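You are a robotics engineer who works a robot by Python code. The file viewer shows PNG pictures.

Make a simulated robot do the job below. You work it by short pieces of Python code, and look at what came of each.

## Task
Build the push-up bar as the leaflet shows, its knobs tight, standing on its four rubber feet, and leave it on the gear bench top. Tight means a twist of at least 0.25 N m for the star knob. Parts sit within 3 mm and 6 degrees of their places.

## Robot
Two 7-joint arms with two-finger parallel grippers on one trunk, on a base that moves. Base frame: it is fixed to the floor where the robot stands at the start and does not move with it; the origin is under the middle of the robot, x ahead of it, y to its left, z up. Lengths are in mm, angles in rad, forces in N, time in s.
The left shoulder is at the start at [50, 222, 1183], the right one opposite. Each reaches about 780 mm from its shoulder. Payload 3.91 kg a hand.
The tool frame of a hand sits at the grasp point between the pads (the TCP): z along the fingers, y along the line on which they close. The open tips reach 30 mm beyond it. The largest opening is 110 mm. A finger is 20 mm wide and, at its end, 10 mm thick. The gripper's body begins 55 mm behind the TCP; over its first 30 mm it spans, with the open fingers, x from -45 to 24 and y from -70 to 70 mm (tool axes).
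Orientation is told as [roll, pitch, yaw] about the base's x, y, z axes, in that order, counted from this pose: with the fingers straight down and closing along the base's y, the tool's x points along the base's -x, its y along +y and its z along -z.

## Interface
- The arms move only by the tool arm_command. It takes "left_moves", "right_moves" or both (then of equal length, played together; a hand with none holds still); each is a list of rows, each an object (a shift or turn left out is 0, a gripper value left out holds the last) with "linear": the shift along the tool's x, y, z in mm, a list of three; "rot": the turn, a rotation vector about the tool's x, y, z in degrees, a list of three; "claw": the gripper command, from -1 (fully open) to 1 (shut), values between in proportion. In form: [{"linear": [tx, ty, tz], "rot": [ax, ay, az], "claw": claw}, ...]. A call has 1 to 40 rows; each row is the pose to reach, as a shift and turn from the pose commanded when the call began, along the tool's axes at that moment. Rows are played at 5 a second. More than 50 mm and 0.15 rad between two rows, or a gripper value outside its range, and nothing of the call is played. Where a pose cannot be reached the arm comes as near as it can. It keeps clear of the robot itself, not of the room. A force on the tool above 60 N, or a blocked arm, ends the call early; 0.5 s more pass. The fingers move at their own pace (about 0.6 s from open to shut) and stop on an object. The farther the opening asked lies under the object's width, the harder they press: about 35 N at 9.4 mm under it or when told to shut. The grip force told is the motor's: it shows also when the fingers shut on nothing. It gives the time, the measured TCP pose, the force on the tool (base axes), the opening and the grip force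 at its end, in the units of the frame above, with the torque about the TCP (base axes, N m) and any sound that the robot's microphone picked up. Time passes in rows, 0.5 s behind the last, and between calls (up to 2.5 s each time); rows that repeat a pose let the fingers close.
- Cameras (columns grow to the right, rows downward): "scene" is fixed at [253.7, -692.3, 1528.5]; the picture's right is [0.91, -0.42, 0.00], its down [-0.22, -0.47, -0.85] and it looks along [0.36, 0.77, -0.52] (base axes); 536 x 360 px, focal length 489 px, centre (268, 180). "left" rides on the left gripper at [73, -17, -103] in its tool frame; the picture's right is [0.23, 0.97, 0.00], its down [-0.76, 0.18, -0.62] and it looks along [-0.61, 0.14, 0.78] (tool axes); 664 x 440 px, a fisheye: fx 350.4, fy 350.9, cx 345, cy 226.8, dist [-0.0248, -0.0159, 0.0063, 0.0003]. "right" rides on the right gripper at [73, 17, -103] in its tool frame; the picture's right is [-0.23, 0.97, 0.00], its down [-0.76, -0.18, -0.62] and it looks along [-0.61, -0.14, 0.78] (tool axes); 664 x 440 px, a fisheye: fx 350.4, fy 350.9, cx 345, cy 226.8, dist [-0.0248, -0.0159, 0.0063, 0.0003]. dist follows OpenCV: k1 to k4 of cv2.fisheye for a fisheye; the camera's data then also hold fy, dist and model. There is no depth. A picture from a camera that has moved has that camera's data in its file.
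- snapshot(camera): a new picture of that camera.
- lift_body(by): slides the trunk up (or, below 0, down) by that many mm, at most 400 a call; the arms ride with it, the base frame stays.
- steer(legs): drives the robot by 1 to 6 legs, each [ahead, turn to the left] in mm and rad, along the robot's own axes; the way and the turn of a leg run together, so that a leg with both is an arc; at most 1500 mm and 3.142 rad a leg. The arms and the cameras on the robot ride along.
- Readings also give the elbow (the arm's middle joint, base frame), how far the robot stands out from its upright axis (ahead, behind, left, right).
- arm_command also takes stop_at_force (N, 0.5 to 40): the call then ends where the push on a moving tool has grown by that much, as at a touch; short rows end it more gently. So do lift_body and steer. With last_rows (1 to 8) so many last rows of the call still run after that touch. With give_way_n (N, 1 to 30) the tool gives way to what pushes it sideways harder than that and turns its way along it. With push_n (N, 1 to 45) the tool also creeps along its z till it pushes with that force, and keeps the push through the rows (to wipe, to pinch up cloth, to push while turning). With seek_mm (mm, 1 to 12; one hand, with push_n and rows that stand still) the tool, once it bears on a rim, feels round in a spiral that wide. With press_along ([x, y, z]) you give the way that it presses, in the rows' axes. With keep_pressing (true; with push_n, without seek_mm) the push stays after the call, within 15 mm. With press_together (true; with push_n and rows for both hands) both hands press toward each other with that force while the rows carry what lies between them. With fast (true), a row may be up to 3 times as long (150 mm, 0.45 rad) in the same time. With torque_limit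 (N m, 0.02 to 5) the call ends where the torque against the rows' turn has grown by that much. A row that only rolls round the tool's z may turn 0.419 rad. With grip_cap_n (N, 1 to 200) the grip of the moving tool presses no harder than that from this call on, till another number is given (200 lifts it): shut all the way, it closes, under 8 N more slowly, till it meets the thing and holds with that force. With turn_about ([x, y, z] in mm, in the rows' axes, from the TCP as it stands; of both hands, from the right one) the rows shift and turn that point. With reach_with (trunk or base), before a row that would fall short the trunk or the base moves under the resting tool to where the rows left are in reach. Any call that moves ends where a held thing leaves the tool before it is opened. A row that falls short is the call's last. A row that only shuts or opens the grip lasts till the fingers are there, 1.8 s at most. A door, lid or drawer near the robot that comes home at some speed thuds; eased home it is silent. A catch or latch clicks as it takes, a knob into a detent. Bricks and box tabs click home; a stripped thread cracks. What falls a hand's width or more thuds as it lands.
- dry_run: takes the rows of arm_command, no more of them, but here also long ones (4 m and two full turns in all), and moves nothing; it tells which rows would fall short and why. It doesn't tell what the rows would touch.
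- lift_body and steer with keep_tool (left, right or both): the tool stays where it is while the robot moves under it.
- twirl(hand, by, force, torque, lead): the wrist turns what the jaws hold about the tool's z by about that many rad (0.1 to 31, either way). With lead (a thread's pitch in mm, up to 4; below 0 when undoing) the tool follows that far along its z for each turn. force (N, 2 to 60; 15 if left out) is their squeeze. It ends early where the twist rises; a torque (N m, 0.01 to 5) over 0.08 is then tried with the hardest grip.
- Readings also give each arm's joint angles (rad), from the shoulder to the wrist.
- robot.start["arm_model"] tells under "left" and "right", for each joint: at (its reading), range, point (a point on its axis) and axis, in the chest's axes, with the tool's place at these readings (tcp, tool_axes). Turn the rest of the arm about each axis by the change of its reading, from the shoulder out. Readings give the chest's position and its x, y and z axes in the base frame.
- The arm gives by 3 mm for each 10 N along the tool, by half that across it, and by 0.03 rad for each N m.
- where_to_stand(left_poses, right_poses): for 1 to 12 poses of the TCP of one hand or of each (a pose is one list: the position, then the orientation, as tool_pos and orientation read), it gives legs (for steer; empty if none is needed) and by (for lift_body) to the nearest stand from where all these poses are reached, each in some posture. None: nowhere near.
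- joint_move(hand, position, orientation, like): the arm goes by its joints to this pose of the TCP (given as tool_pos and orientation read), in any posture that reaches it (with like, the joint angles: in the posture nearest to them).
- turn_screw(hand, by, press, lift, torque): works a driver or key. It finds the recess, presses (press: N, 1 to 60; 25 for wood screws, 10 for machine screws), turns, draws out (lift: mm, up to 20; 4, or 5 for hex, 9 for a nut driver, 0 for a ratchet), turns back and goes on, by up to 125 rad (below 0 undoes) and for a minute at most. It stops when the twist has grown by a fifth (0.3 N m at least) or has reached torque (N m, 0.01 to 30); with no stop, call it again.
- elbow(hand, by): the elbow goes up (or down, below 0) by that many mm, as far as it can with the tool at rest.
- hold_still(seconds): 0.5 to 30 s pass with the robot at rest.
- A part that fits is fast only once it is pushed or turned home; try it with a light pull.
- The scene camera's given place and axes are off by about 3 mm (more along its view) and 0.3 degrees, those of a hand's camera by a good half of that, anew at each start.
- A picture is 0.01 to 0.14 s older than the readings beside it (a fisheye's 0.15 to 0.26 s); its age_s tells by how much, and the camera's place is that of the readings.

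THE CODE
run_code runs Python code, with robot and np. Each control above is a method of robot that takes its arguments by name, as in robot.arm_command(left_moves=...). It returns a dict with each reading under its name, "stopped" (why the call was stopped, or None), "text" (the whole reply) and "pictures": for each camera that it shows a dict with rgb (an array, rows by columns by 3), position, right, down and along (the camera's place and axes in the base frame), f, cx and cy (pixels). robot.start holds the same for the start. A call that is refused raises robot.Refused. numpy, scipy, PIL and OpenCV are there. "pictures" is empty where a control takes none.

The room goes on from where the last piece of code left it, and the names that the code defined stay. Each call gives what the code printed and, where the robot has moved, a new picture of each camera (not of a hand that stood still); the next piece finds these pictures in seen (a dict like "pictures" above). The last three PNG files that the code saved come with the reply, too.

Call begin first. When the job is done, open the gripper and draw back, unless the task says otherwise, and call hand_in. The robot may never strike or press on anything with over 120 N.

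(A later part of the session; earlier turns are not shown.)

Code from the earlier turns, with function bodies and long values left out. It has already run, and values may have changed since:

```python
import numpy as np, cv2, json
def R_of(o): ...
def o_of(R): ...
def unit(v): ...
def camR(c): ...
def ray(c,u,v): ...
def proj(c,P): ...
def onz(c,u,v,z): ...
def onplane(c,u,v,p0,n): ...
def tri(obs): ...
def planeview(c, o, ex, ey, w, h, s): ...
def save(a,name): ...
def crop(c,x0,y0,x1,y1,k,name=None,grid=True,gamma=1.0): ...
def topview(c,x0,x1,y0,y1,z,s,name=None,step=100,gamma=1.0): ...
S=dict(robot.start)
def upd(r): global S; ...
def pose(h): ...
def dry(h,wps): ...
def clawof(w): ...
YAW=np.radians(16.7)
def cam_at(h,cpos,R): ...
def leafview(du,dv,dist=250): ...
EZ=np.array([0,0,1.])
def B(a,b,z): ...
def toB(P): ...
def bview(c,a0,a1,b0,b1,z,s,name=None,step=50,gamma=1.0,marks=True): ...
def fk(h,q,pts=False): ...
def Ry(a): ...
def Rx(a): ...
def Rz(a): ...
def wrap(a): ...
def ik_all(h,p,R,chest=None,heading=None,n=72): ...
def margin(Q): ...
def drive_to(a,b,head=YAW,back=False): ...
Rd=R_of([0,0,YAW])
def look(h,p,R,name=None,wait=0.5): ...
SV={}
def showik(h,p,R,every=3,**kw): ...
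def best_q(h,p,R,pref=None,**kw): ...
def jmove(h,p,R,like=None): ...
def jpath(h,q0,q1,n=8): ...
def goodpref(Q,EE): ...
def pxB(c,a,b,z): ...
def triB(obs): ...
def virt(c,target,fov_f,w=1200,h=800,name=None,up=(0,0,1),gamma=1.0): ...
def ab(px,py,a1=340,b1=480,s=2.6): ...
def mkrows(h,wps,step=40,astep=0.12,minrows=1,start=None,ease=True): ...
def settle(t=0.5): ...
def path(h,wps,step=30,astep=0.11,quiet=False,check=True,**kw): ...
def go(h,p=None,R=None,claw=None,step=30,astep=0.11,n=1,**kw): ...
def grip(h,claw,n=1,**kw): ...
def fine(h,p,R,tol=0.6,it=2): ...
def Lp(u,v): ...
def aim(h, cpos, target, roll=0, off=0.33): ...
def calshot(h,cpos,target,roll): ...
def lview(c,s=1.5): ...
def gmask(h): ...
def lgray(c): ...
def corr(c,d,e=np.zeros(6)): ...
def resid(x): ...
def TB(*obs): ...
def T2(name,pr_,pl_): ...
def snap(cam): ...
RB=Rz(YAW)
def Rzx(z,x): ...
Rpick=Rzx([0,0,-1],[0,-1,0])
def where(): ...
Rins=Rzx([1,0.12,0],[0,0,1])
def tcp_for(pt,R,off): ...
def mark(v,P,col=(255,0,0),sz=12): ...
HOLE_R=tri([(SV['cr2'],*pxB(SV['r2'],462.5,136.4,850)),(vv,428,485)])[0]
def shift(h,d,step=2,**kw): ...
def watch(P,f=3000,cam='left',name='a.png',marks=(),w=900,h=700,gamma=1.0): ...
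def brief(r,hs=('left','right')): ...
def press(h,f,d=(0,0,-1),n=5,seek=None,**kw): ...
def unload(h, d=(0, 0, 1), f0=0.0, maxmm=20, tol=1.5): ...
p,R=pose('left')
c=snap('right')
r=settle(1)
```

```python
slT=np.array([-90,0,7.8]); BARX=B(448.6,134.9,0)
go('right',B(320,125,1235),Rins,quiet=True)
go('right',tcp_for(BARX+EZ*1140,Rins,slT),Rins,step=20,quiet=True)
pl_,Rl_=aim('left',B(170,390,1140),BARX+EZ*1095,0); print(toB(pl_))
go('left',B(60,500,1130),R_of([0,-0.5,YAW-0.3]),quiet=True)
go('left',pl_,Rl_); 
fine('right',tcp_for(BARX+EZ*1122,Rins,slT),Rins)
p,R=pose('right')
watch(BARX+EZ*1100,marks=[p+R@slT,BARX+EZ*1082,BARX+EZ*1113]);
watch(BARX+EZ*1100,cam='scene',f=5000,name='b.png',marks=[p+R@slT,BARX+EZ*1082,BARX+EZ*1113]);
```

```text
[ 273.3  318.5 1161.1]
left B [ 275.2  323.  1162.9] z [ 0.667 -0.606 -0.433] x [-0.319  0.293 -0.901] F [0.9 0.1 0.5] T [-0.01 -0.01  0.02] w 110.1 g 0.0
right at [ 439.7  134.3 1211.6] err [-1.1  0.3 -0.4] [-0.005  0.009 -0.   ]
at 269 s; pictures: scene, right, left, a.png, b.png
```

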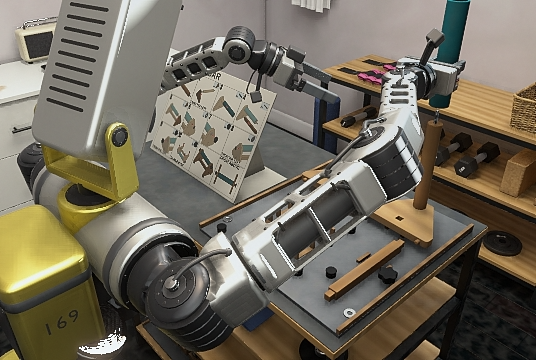

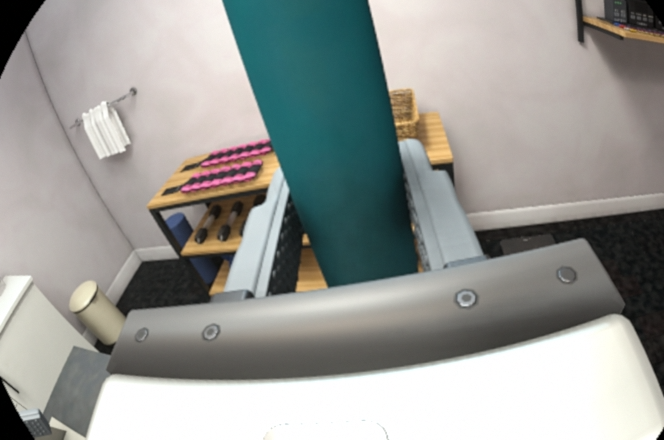

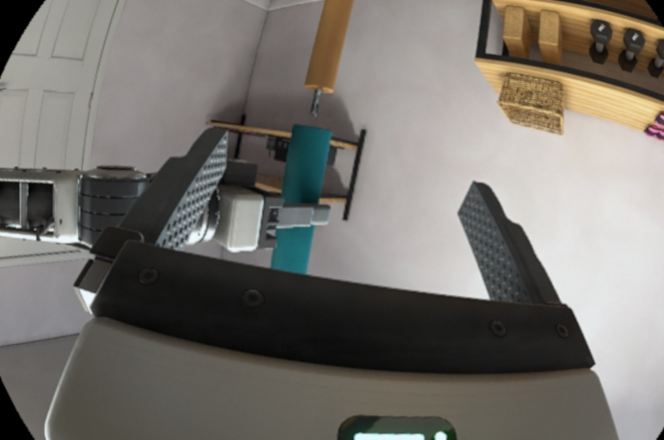

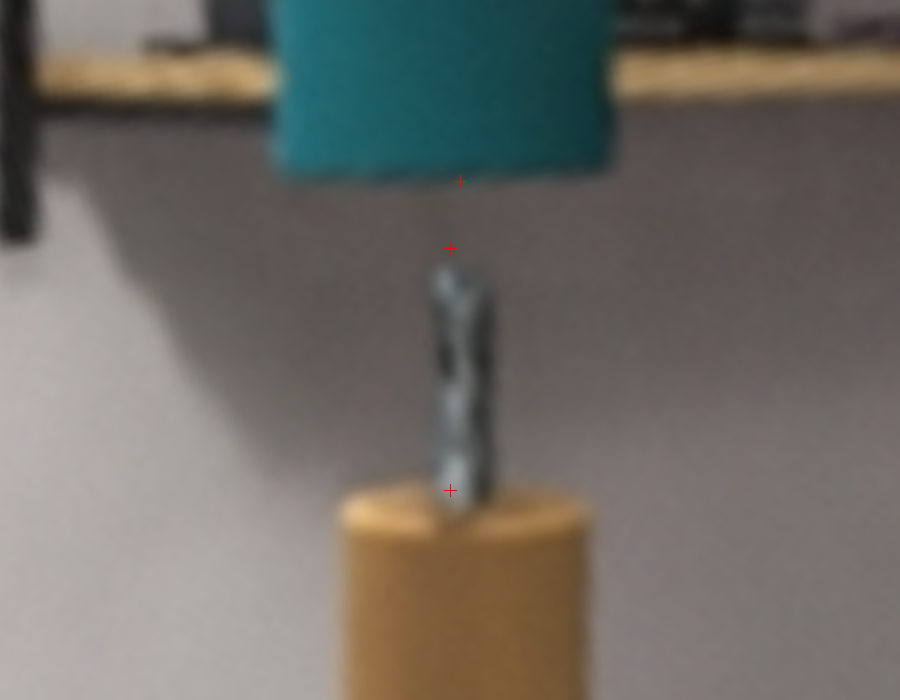

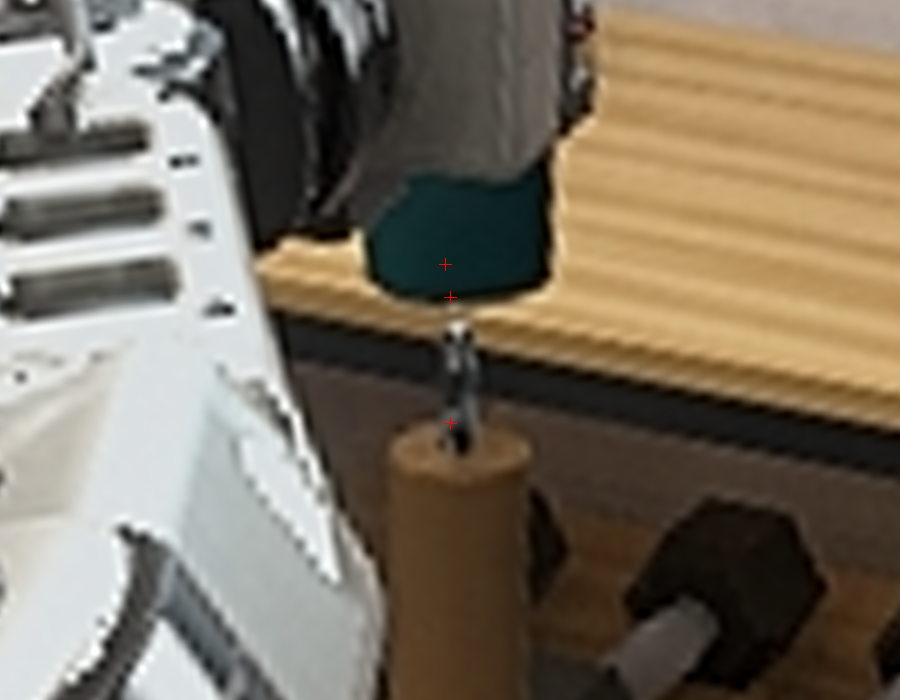

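```python
shift('right',[-2.1,-1.3,-12],step=3); shift('right',[0,0,-24],step=3,stop_at_force=3); r=settle(); brief(r,('right',))
p,R=pose('right')
v1=watch(BARX+EZ*1080,marks=[p+R@slT,BARX+EZ*1082],w=600,name=None);
v2=watch(BARX+EZ*1080,cam='scene',f=8000,name=None,w=600,marks=[p+R@slT,BARX+EZ*1082]); save(np.hstack([v1['rgb'],v2['rgb']]),'a.png')
```

```text
right B [ 435.7  131.9 1200. ] z [ 0.993  0.118 -0.008] x [0.008 0.001 1.   ] F [-0.2 -0.4 -0.8] T [-0.    0.02  0.04] w 41.8 g 35.3
right B [ 436.3  130.  1175.9] z [ 0.993  0.119 -0.009] x [0.009 0.001 1.   ] F [ 0.1 -0.1  0.6] T [-0.03  0.02 -0.01] w 41.8 g 35.3
right B [ 436.1  130.3 1176. ] z [ 0.993  0.117 -0.008] x [0.008 0.001 1.   ] F [-0.1  0.3 -0.6] T [-0.02 -0.    0.01] w 41.8 g 35.0
at 273 s; pictures: scene, right, a.png
```

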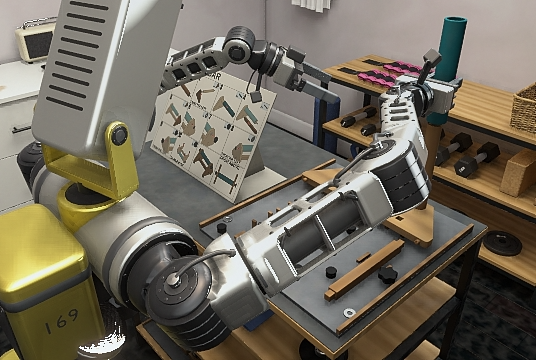

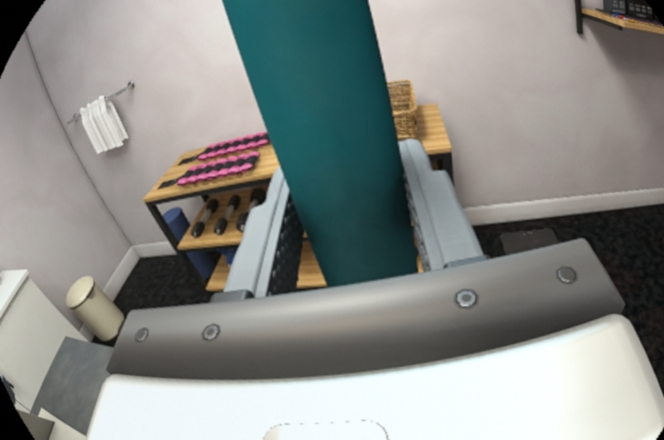

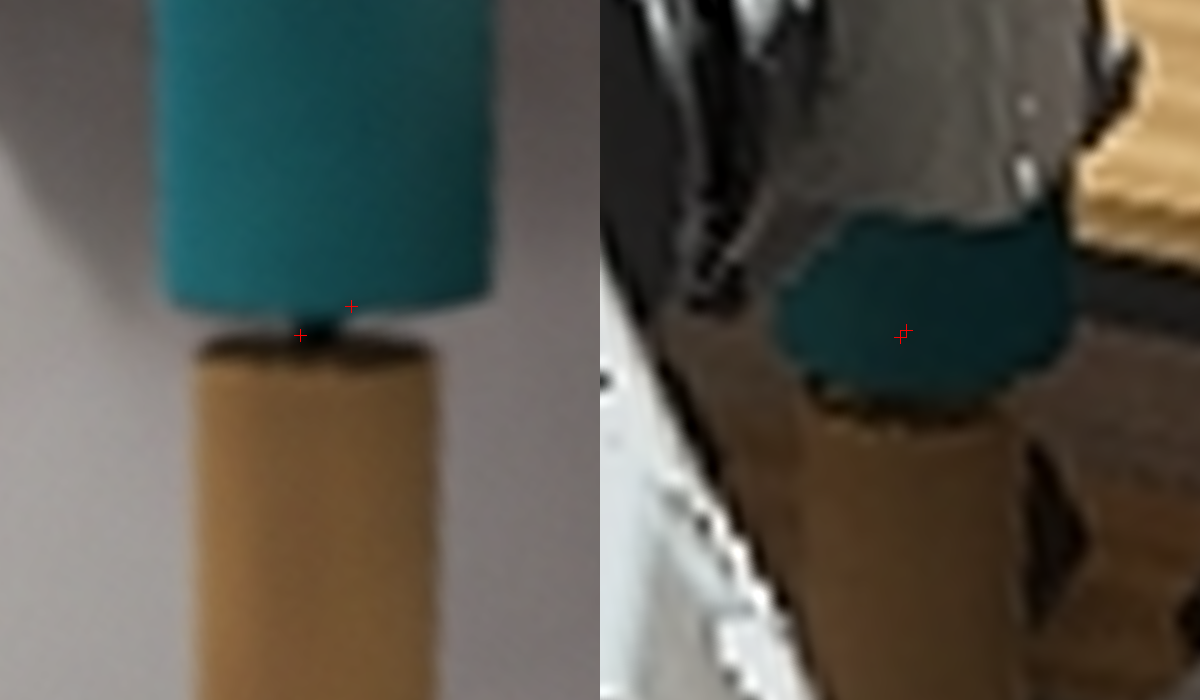

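```python
shift('right',[-0.2,2.2,-2],step=1); 
shift('right',[0,0,-20],step=1.5,stop_at_force=3); r=settle(); brief(r,('right',))
p,R=pose('right')
v1=watch(BARX+EZ*1080,marks=[p+R@slT,BARX+EZ*1082],w=600,name=None);
v2=watch(BARX+EZ*1080,cam='scene',f=8000,name=None,w=600,marks=[p+R@slT,BARX+EZ*1082]); save(np.hstack([v1['rgb'],v2['rgb']]),'a.png')
```

```text
right B [ 438.1  134.8 1172.8] z [ 0.993  0.119 -0.01 ] x [0.01  0.001 1.   ] F [ 0.3 -0.2 -0.8] T [ 0.   -0.02  0.02] w 41.8 g 35.0
right B [ 438.9  133.7 1153.9] z [ 0.993  0.122 -0.01 ] x [0.01  0.002 1.   ] F [-0.1 -0.2 -1. ] T [-0.01  0.02  0.02] w 41.8 g 34.5
right B [ 438.9  133.6 1153.8] z [ 0.992  0.123 -0.011] x [0.011 0.001 1.   ] F [-0.1  0.7  0.1] T [0.01 0.04 0.01] w 41.8 g 34.8
at 278 s; pictures: scene, right, a.png
```

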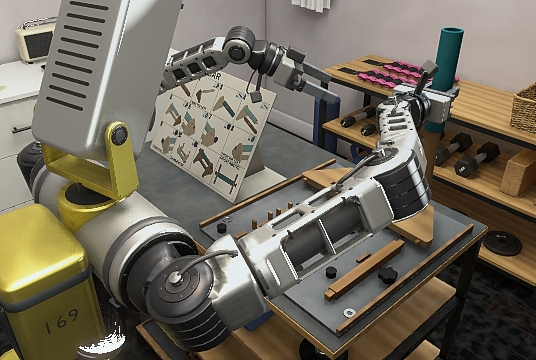

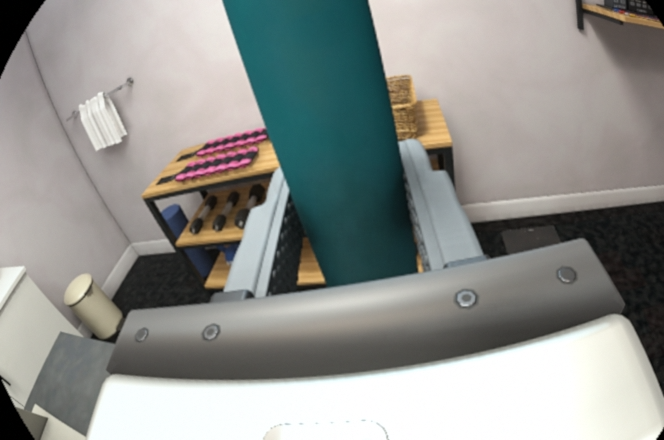

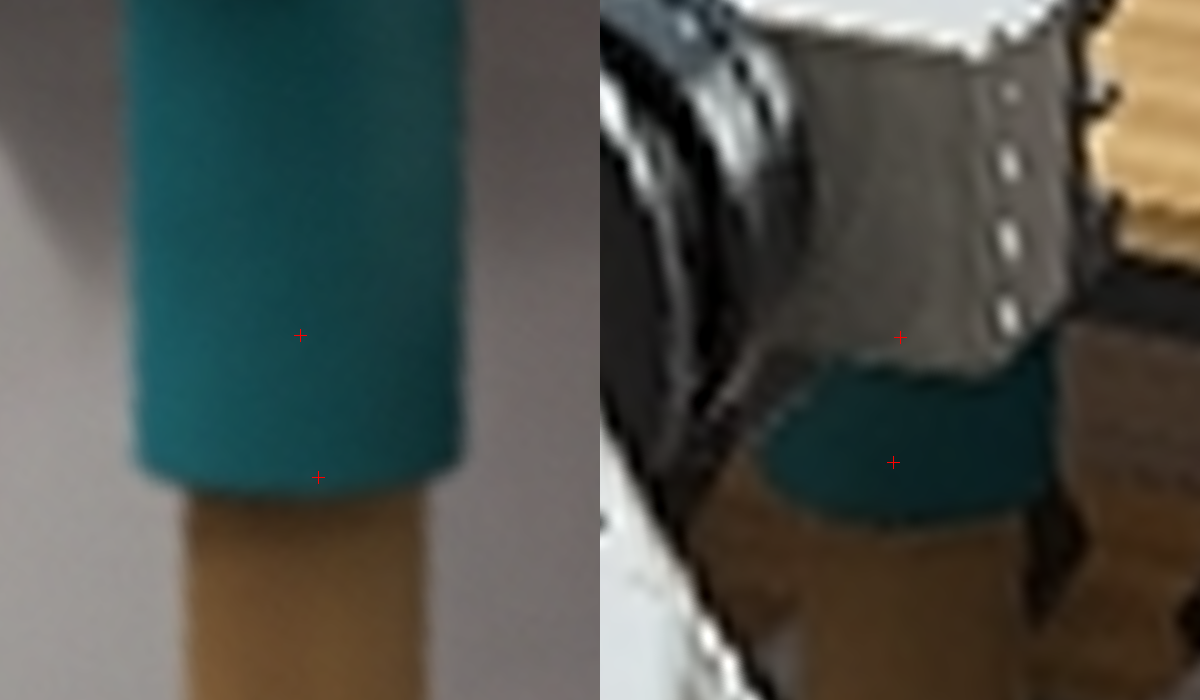

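```python
for z in (1090,1020,965):
    r=go('right',B(439,133.3,z),Rins,step=4,stop_at_force=5)
    if r['stopped']: break
else:
    shift('right',[0,0,-22],step=1.5,stop_at_force=4)
r=settle(); brief(r,('right',))
pl_,Rl_=aim('left',B(200,380,1010),BARX+EZ*890,0); print(toB(pl_))
go('left',pl_,Rl_); settle()
watch(BARX+EZ*880,f=1600);
```

```text
right B [ 439.5  134.4 1087.6] z [0.994 0.111 0.002] x [-0.002 -0.001  1.   ] F [-1.1 -0.5  0.3] T [-0.    0.06  0.01] w 41.8 g 34.9
right B [ 438.7  132.4 1023.1] z [0.993 0.118 0.001] x [-0.001  0.     1.   ] F [-1.1 -0.1  0.3] T [ 0.    0.05 -0.01] w 41.8 g 34.6
right B [438.7 135.4 965.7] z [0.993 0.121 0.002] x [-0.002 -0.     1.   ] F [-0.7 -0.3 -0.2] T [-0.02  0.05 -0.01] w 41.8 g 34.9
right B [437.4 134.3 950.8] z [0.993 0.12  0.002] x [-0.002  0.     1.   ] F [-0.5  0.2  0.9] T [-0.01 -0.02  0.  ] w 41.8 g 34.6
   t 291.9 | stopped in row 13 (right hand): the force on the tool changed by as much as was asked; the commanded pose now lies on the row's line, as far along as the tool got
right B [438.8 134.  951. ] z [0.993 0.12  0.002] x [-0.002  0.     1.   ] F [-0.9 -0.3  0.5] T [ 0.02 -0.03  0.01] w 41.8 g 35.3
[ 301.7  303.6 1004.4]
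left B [ 301.6  303.5 1006.1] z [ 0.564 -0.553 -0.614] x [-0.438  0.43  -0.79 ] F [ 0.8 -1.1 -0.4] T [-0.01 -0.04  0.02] w 110.1 g 0.1
at 295 s; pictures: scene, right, left, a.png
```

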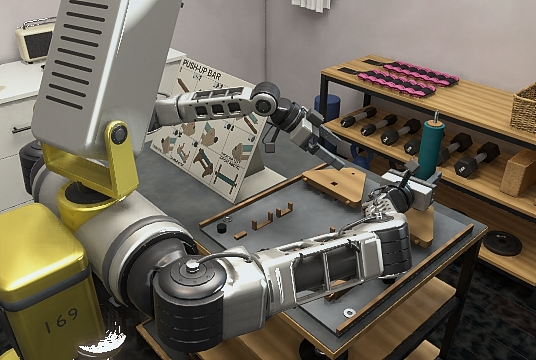

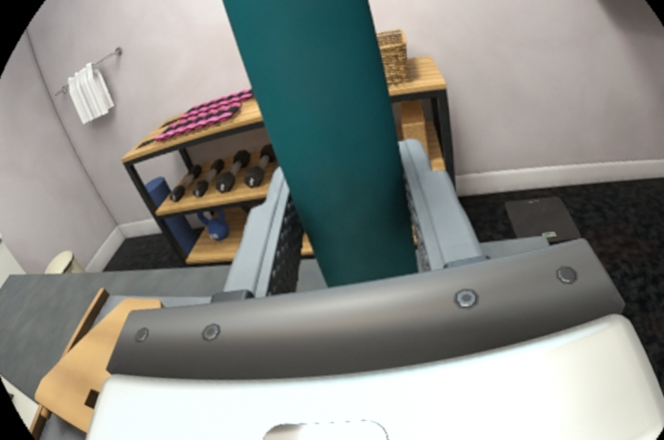

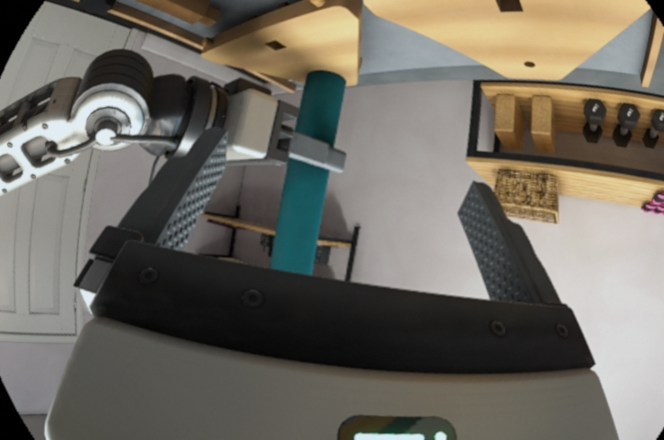

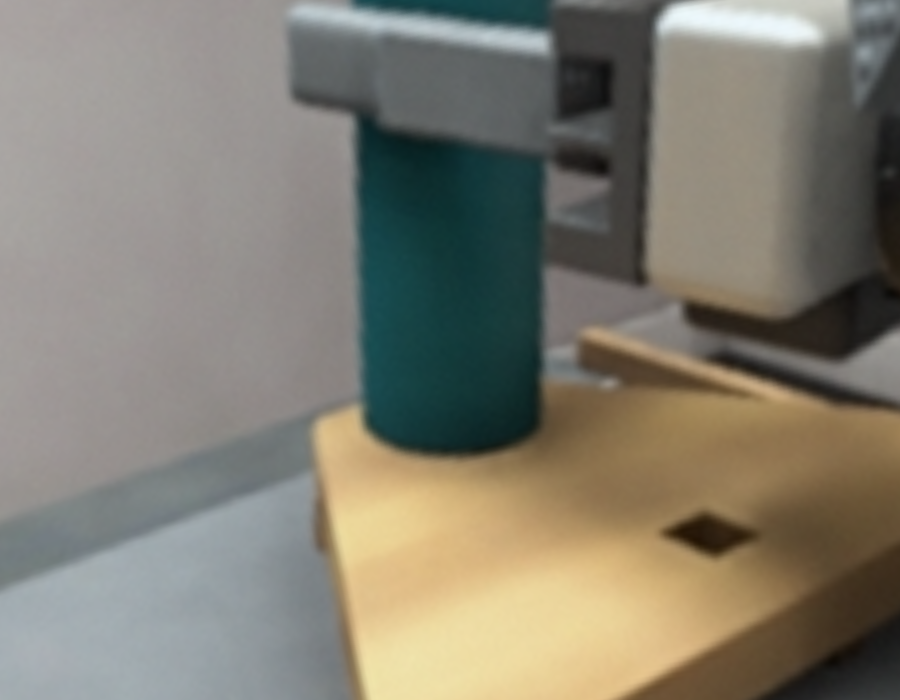

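```python
grip('right',clawof(70))
p,R=pose('right'); go('right',p-R[:,2]*100+EZ*10,R,step=15)
p,R=pose('left'); go('left',p+RB@np.array([-120,80,30]),R,quiet=True)
go('right',B(250,120,1020),Rins,quiet=True)
Rlook=Rzx([0.25,0,-1],[-1,0,0])
go('right',B(230,110,1020),Rzx([0.3,0,-1],[0,-1,0]),quiet=True)
go('right',B(290,120,985),Rlook,claw=-1); settle()
c=snap('right'); SV['m1']=c; print(toB(c['position']))
bview(c,320,490,20,250,862,5,'a.png',step=20);
```

```text
right B [438.8 134.2 951. ] z [0.993 0.121 0.001] x [-0.001 -0.     1.   ] F [-0.3 -0.1 -0.8] T [-0.01  0.    0.02] w 69.4 g 0.1
right B [337.  121.8 959.4] z [0.993 0.122 0.003] x [-0.003  0.     1.   ] F [-0.2  0.1 -0.1] T [ 0.02 -0.02  0.  ] w 69.4 g 0.1
right B [291.7 120.8 983.9] z [ 0.236 -0.006 -0.972] x [-0.972  0.002 -0.236] F [0.4 0.3 0.5] T [-0.02 -0.   -0.03] w 109.3 g 0.2
[ 196.4  136.4 1065.6]
at 311 s; pictures: scene, right, left, a.png
```

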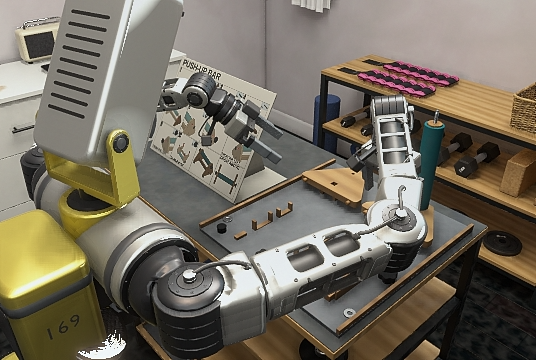

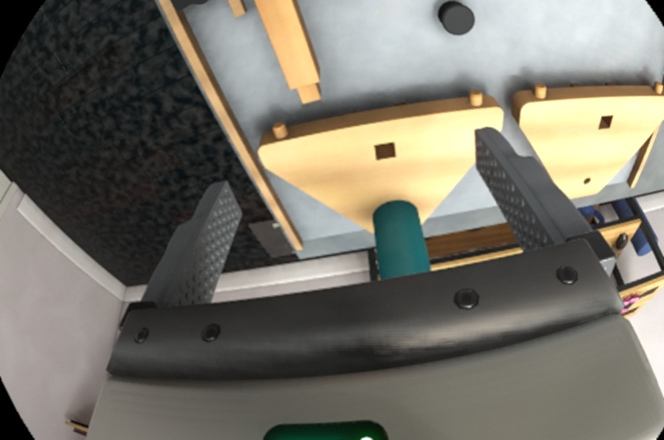

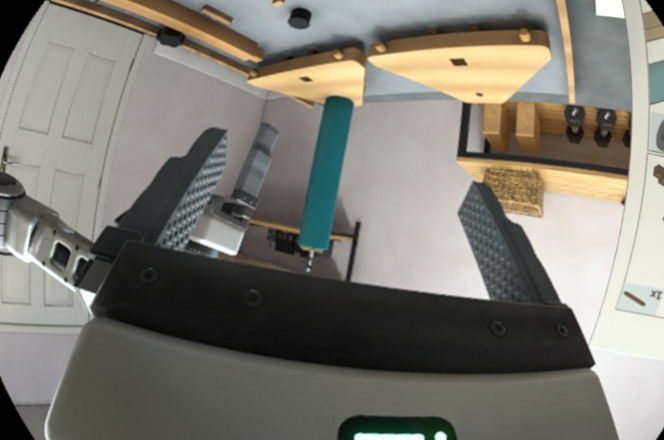

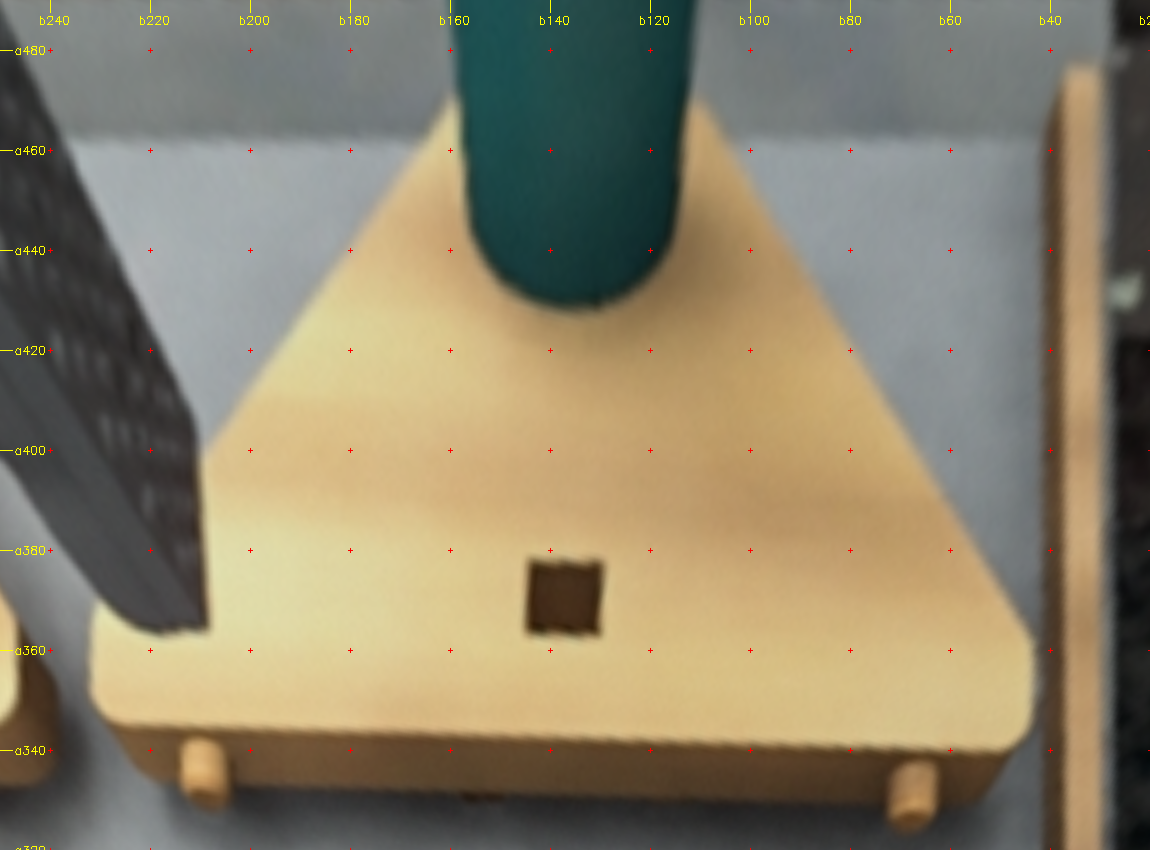

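```python
go('right',B(200,100,1000),Rd,quiet=True); settle(); c=snap('right'); SV['st0']=c
bview(c,110,340,30,160,850.5,4,'b.png',step=20)
Rst=Rzx([0,0,-1],[1,0,0])
go('right',B(180,95,1000),Rpick,quiet=True,claw=clawof(40))
go('right',B(163,92,960),Rst); settle(); print(S['right_joint angles'])
c=snap('right'); SV['st1']=c
bview(c,40,250,20,170,850.5,4.5,'a.png',step=20);
```

```text
right B [161.9  90.9 961.3] z [-0.003  0.003 -1.   ] x [ 1.     0.    -0.003] F [0.5 0.4 0.1] T [0.   0.   0.02] w 40.0 g 0.1
[1.609, 0.646, -1.393, 1.623, 1.616, -1.768, -2.149]
at 321 s; pictures: scene, right, b.png, a.png
```

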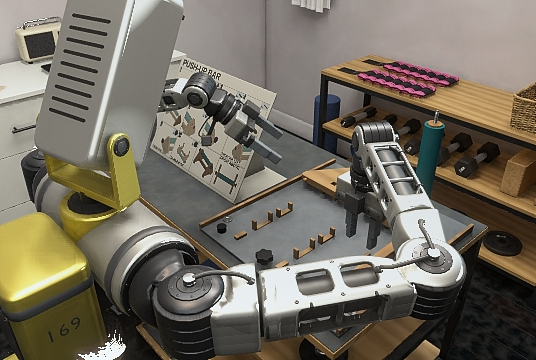

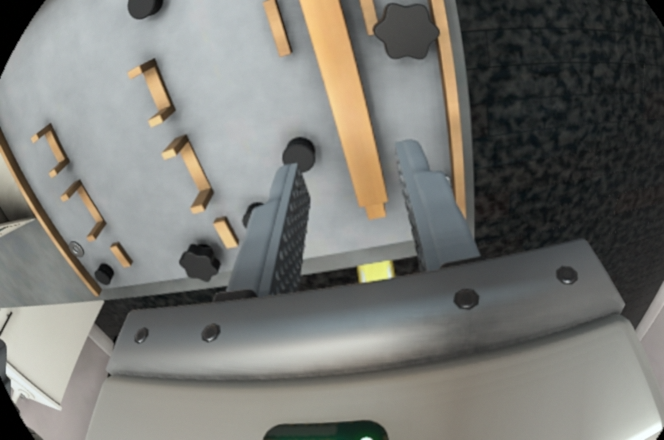

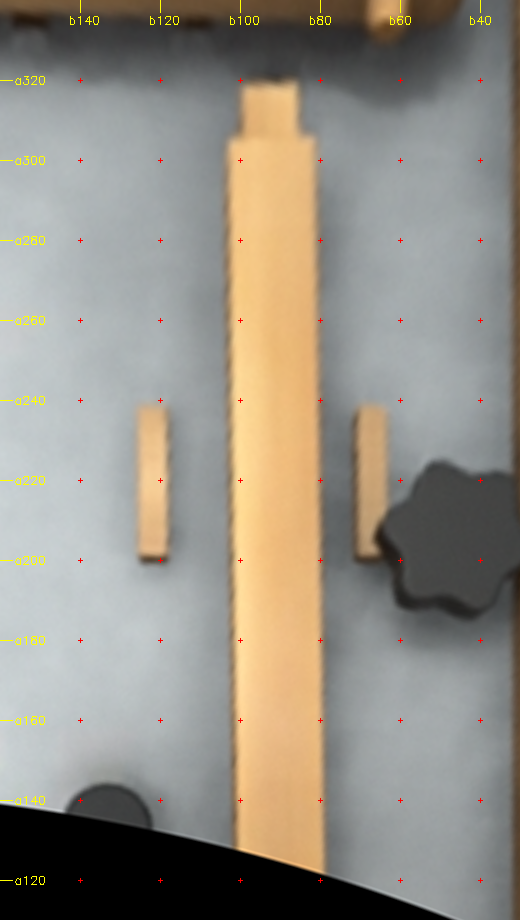

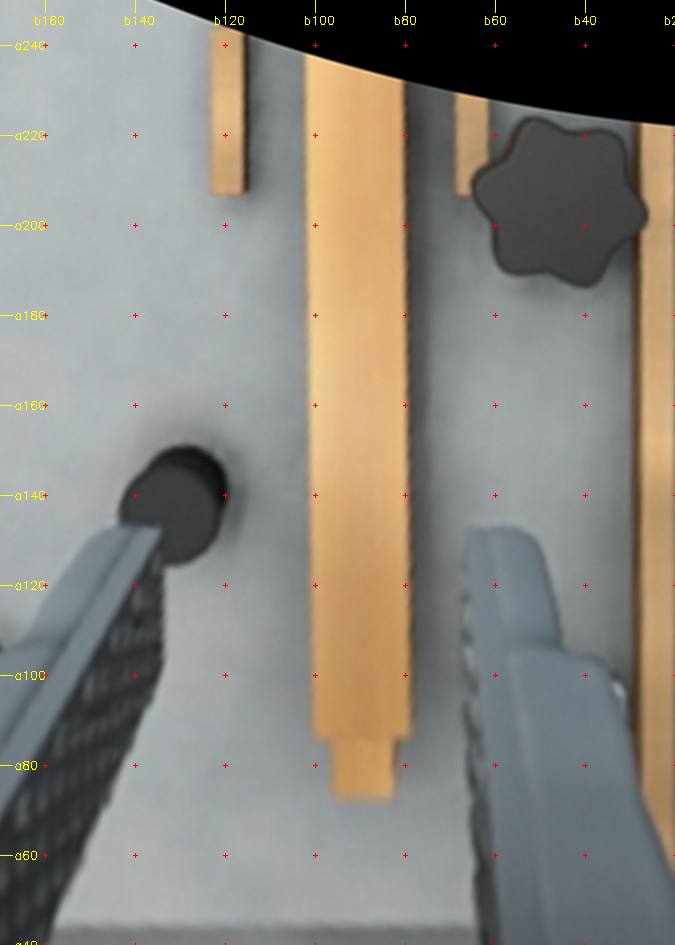

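```python
Rst=Rzx([0,0,-1],[1,0.012,0])
go('right',B(165,90.5,895),Rst,quiet=True); fine('right',B(165,90.5,895),Rst)
go('right',B(165,90.5,862),Rst,step=4,stop_at_force=4)
grip('right',1); settle(); brief(S,('right',))
GT=pose('right')
shift('right',[0,0,25],step=4); go('right',B(160,95,1000),Rst); r=settle(1); brief(r,('right',))
Rin2=Rzx([np.cos(np.radians(2)),-np.sin(np.radians(2)),0],[0,0,1])
go('right',B(240,137,1040),Rin2); print(S['right_joint angles'],toB(S['right_elbow']))
```

```text
right at [166.8  90.5 893.1] err [ 1.8 -0.  -1.9] [-0.001  0.004 -0.007]
right B [163.3  90.7 862. ] z [ 0.002  0.004 -1.   ] x [1.    0.011 0.002] F [ 0.  -0.3  0.3] T [-0.02 -0.    0.02] w 40.0 g 0.0
right B [163.3  90.7 861.9] z [ 0.004  0.004 -1.   ] x [1.    0.011 0.004] F [-0.3 -0.2 -0.1] T [ 0.02 -0.06  0.04] w 21.0 g 35.1
right B [163.3  90.6 861.9] z [ 0.004  0.004 -1.   ] x [1.    0.011 0.004] F [-0.1  0.9 -0.4] T [-0.    0.06  0.02] w 21.0 g 34.6
right B [164.4  90.  887.4] z [ 0.002  0.004 -1.   ] x [1.    0.011 0.002] F [ 0.  -0.6 -1.1] T [0.01 0.01 0.03] w 21.0 g 35.9
right B [160.7  96.7 998.9] z [ 0.002  0.004 -1.   ] x [1.    0.011 0.002] F [ 0.  -0.5 -1. ] T [-0.01  0.09 -0.01] w 21.0 g 35.1
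right B [ 161.3   95.1 1000.4] z [ 0.002  0.004 -1.   ] x [1.    0.011 0.002] F [-0.5 -0.  -1.6] T [-0.    0.02  0.04] w 21.0 g 34.9
right B [ 238.8  137.5 1038.6] z [ 1.    -0.031  0.002] x [-0.002  0.002  1.   ] F [ 0.1 -0.4 -0.7] T [0.04 0.01 0.  ] w 21.0 g 34.9
[1.55, 0.656, -1.716, 2.077, -0.106, -1.468, -1.442] [ -12.8 -137.1 1076.9]
at 337 s; pictures: scene, right
```

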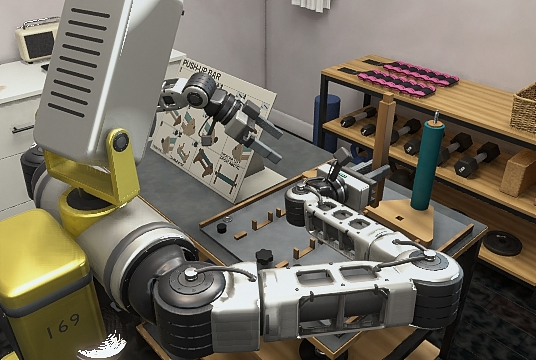

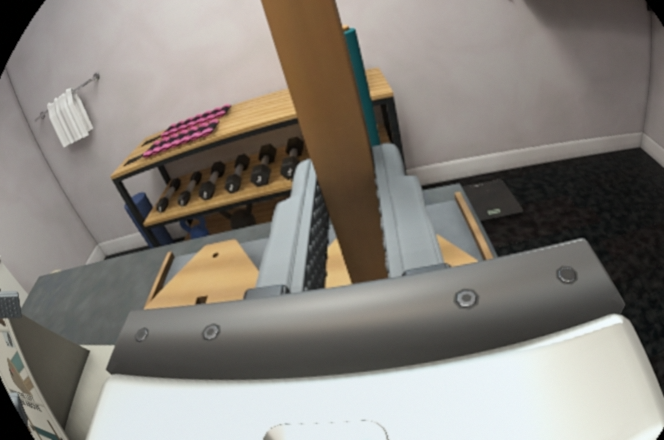

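```python
stT=np.array([-93.3,0,21.9]); MORT=B(370.6,137.2,862)
go('right',tcp_for(MORT+EZ*50,Rin2,stT),Rin2,quiet=True)
go('right',tcp_for(MORT+EZ*10,Rin2,stT),Rin2,step=10,quiet=True); fine('right',tcp_for(MORT+EZ*8,Rin2,stT),Rin2)
pl_,Rl_=aim('left',B(215,385,975),MORT+EZ*10,0); print(toB(pl_))
go('left',pl_,Rl_); settle(1)
def wire(v,P,edges,col=(255,0,0)):
    uv=proj(v,np.array(P))
    for i,j in edges: cv2.line(v['rgb'],tuple(int(round(x)) for x in uv[i]),tuple(int(round(x)) for x in uv[j]),col,1)
def sq(c,e1,e2,s): return [c+s/2*(i*e1+j*e2) for i,j in ((1,1),(1,-1),(-1,-1),(-1,1))]
E4=[(0,1),(1,2),(2,3),(3,0)]
def showten():
    p,R=pose('right'); v=watch(MORT+EZ*12,f=3500,name=None); raw=v['rgb'].copy()
    wire(v,sq(p+R@stT,R[:,1],R[:,2],14),E4); wire(v,sq(p+R@(stT+[16,0,0]),R[:,1],R[:,2],22),E4); wire(v,sq(MORT,Rin2[:,1],Rin2[:,2],15),E4,(0,255,0))
    save(np.hstack([raw[:,150:750],v['rgb'][:,150:750]]),'a.png'); return v
v=showten()
```

```text
right at [349.2 137.4 964.6] err [ 0.5 -0.5  1.3] [-0.003 -0.001 -0.004]
[296.4 287.3 968.5]
left B [295.8 289.3 968.9] z [ 0.411 -0.667 -0.622] x [-0.332  0.525 -0.783] F [0.  0.5 0.4] T [0.03 0.   0.01] w 110.1 g 0.1
at 346 s; pictures: scene, right, left, a.png
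```

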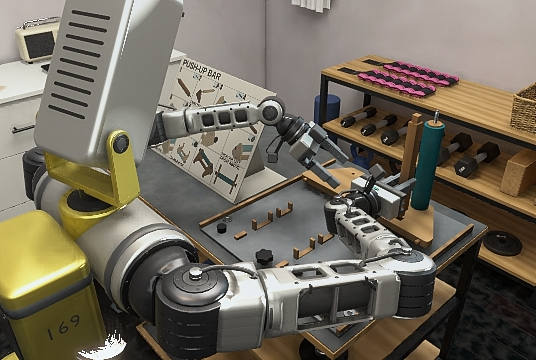

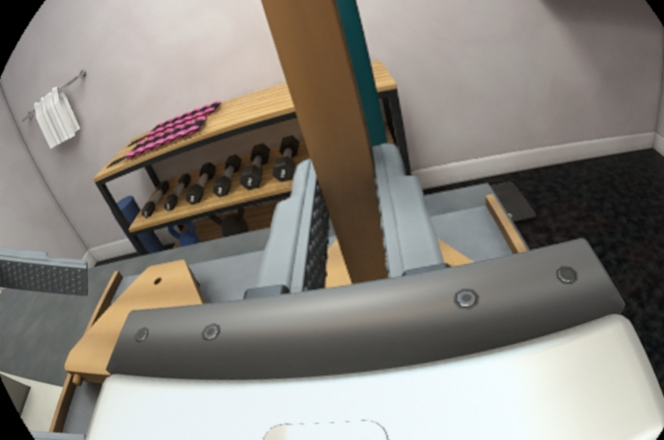

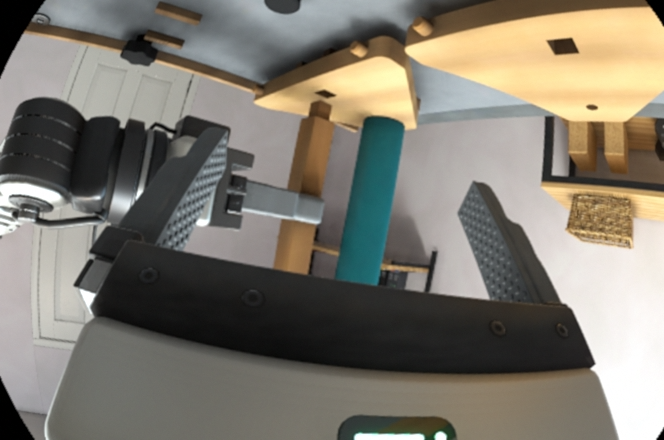

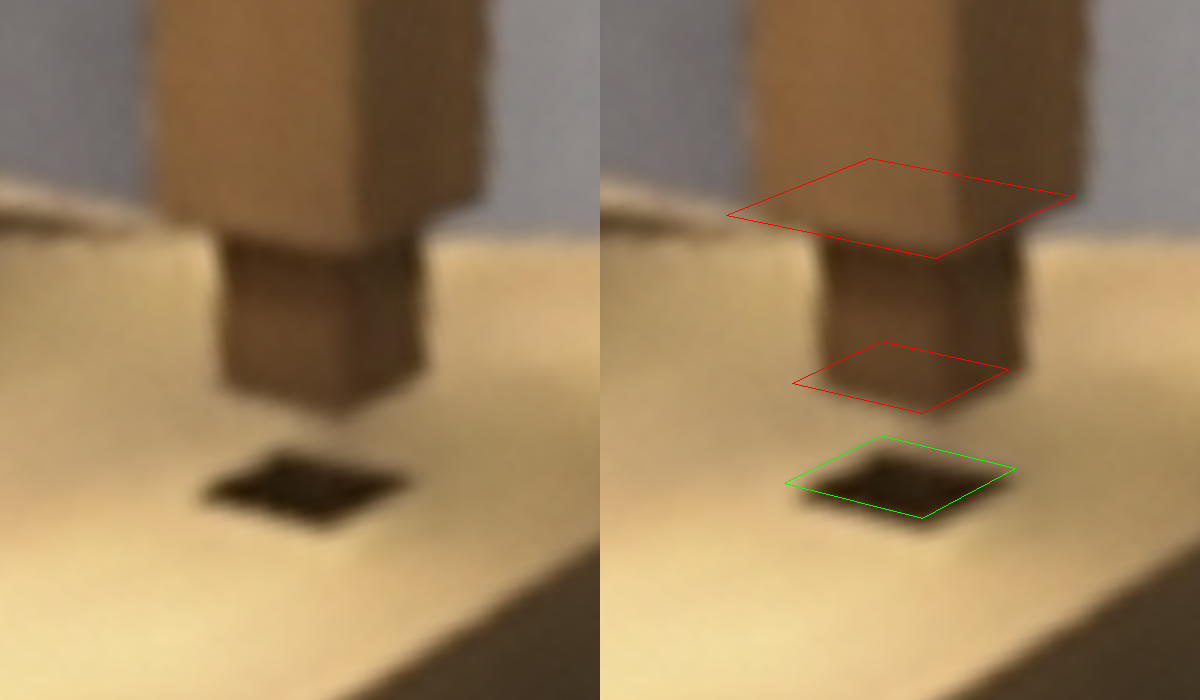

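```python
stT=np.array([-93.8,0,20.2])
shift('right',[2.0,0,-3],step=1)
shift('right',[0,0,-25],step=1,stop_at_force=3); r=settle(); brief(r,('right',))
v=showten()
```

```text
right B [349.5 137.5 962.4] z [ 1.    -0.029 -0.001] x [0.001 0.002 1.   ] F [ 0.7  0.2 -0.6] T [-0.03  0.05 -0.01] w 21.0 g 35.5
right B [351.6 136.8 953.3] z [ 1.    -0.03  -0.001] x [0.001 0.    1.   ] F [-0.5  0.8 -0.6] T [0.07 0.05 0.04] w 21.0 g 34.8
   t 350.0 | stopped in row 10 (right hand): the force on the tool changed by as much as was asked; the commanded pose now lies on the row's line, as far along as the tool got
right B [351.9 136.5 953.5] z [ 1.    -0.029 -0.004] x [ 0.004 -0.001  1.   ] F [-0.7  0.6  1.3] T [0.1  0.1  0.05] w 21.0 g 35.0
at 350 s; pictures: scene, right, a.png
```

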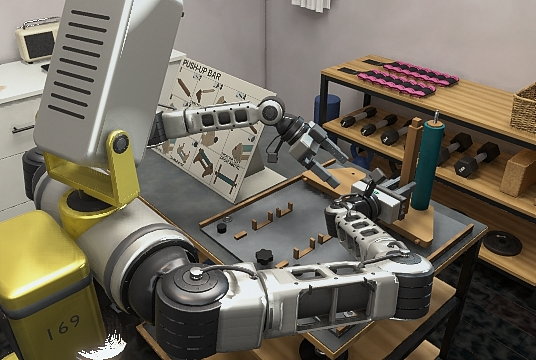

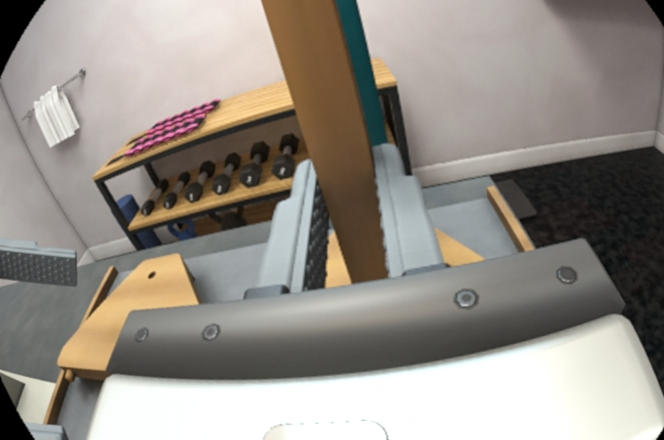

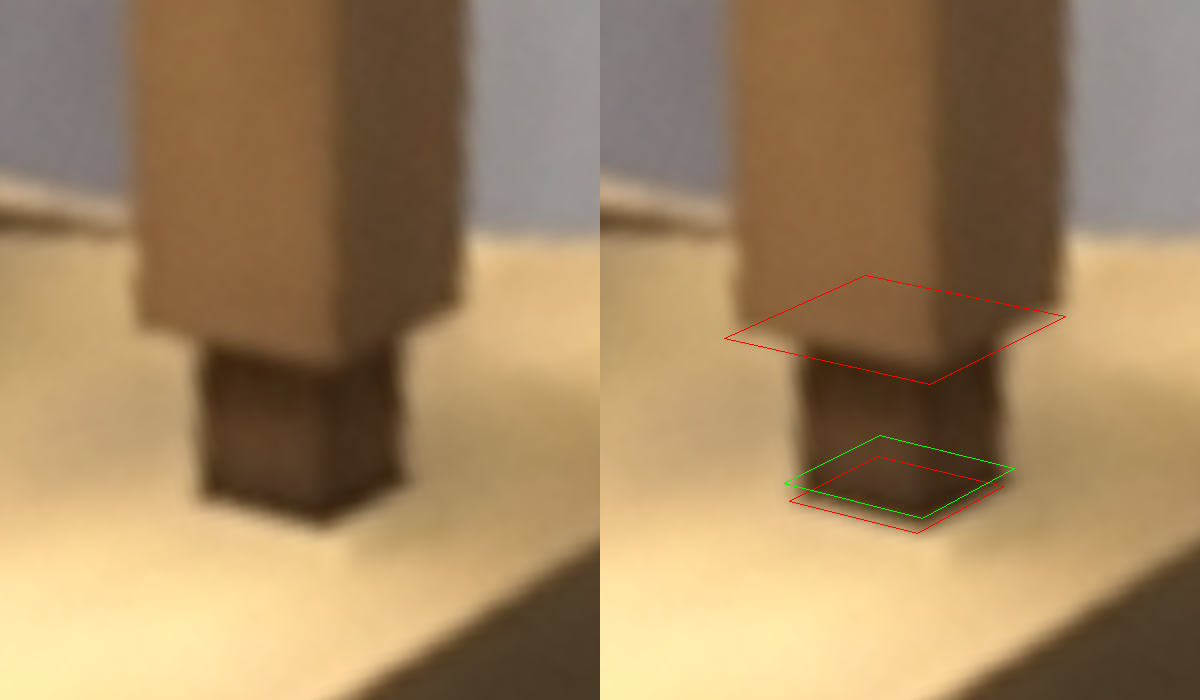

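```python
press('right',10,seek=3); r=settle(); brief(r,('right',))
v=showten()
```

```text
right B [348.4 135.4 937.7] z [ 0.999 -0.039  0.02 ] x [-0.02   0.007  1.   ] F [-1.   0.9  1.9] T [0.09 0.11 0.02] w 21.0 g 35.1
   t 355.0 | the right tool went since the first touch: [-0.7, -1.9, -15.7] stopped in row 5 (right hand): it sank and bears again, or is held from two sides; the commanded pose is now the measured one
right B [348.4 135.4 937.7] z [ 0.999 -0.036  0.02 ] x [-0.02   0.007  1.   ] F [-2.   0.2  2.4] T [0.11 0.1  0.01] w 21.0 g 35.6
at 356 s; pictures: scene, right, a.png
```

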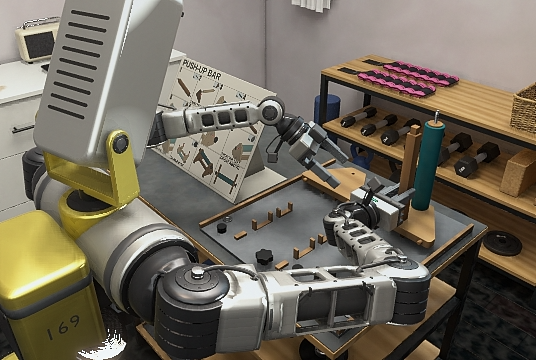

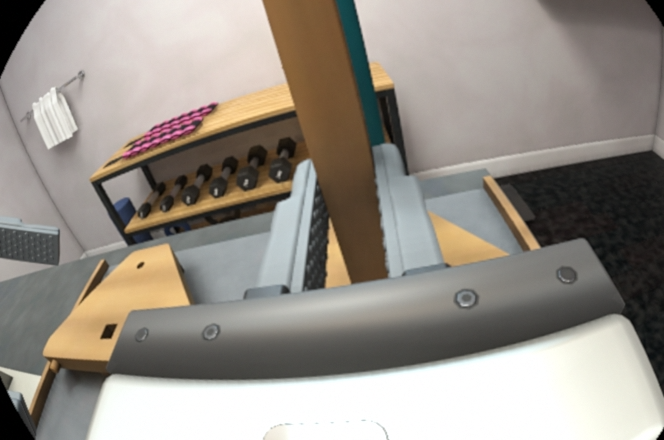

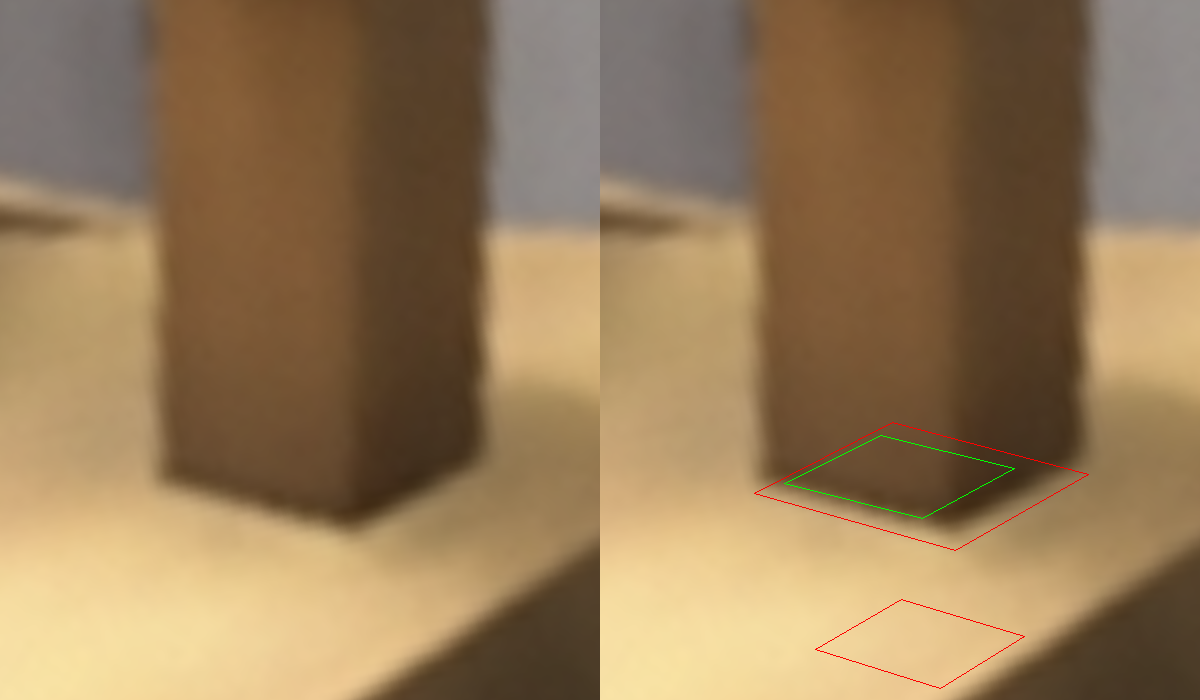

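```python
p,R=pose('right'); piv=p+R@(stT+[16,0,0])
go('right',tcp_for(piv,Rin2,stT+[16,0,0]),Rin2,n=3,check=False)
press('right',20,n=15); v=showten(); A1=v['rgb'].copy()
unload('right',f0=-0.5)
shift('right',[0,0,7],step=1); r=settle(1); brief(r,('right',))
v=watch(MORT+EZ*12,f=1500,name='b.png')
```

```text
right B [350.4 134.4 938.5] z [ 0.999 -0.037  0.001] x [-0.001  0.004  1.   ] F [-2.3 -0.9  2.9] T [-0.03  0.11  0.04] w 21.0 g 34.9
right B [350.3 136.2 936.2] z [ 0.999 -0.041  0.03 ] x [-0.03   0.004  1.   ] F [-5.5 -1.3 19.3] T [-0.   -0.15 -0.04] w 21.0 g 35.4
right B [352.4 134.7 940.3] z [ 0.999 -0.038  0.001] x [-0.001  0.002  1.   ] F [-0.4 -0.2 -1.1] T [-0.01  0.01 -0.02] w 21.0 g 35.2
right B [353.1 135.4 947.3] z [ 0.999 -0.034  0.004] x [-0.003  0.006  1.   ] F [ 0.1 -1.1 -0.5] T [-0.04 -0.02 -0.01] w 21.0 g 34.2
right B [353.2 135.3 947.1] z [ 0.999 -0.036  0.002] x [-0.002  0.003  1.   ] F [ 0.7  0.4 -0.7] T [-0.02  0.01 -0.01] w 21.0 g 34.8
at 368 s; pictures: scene, right, a.png, b.png
```

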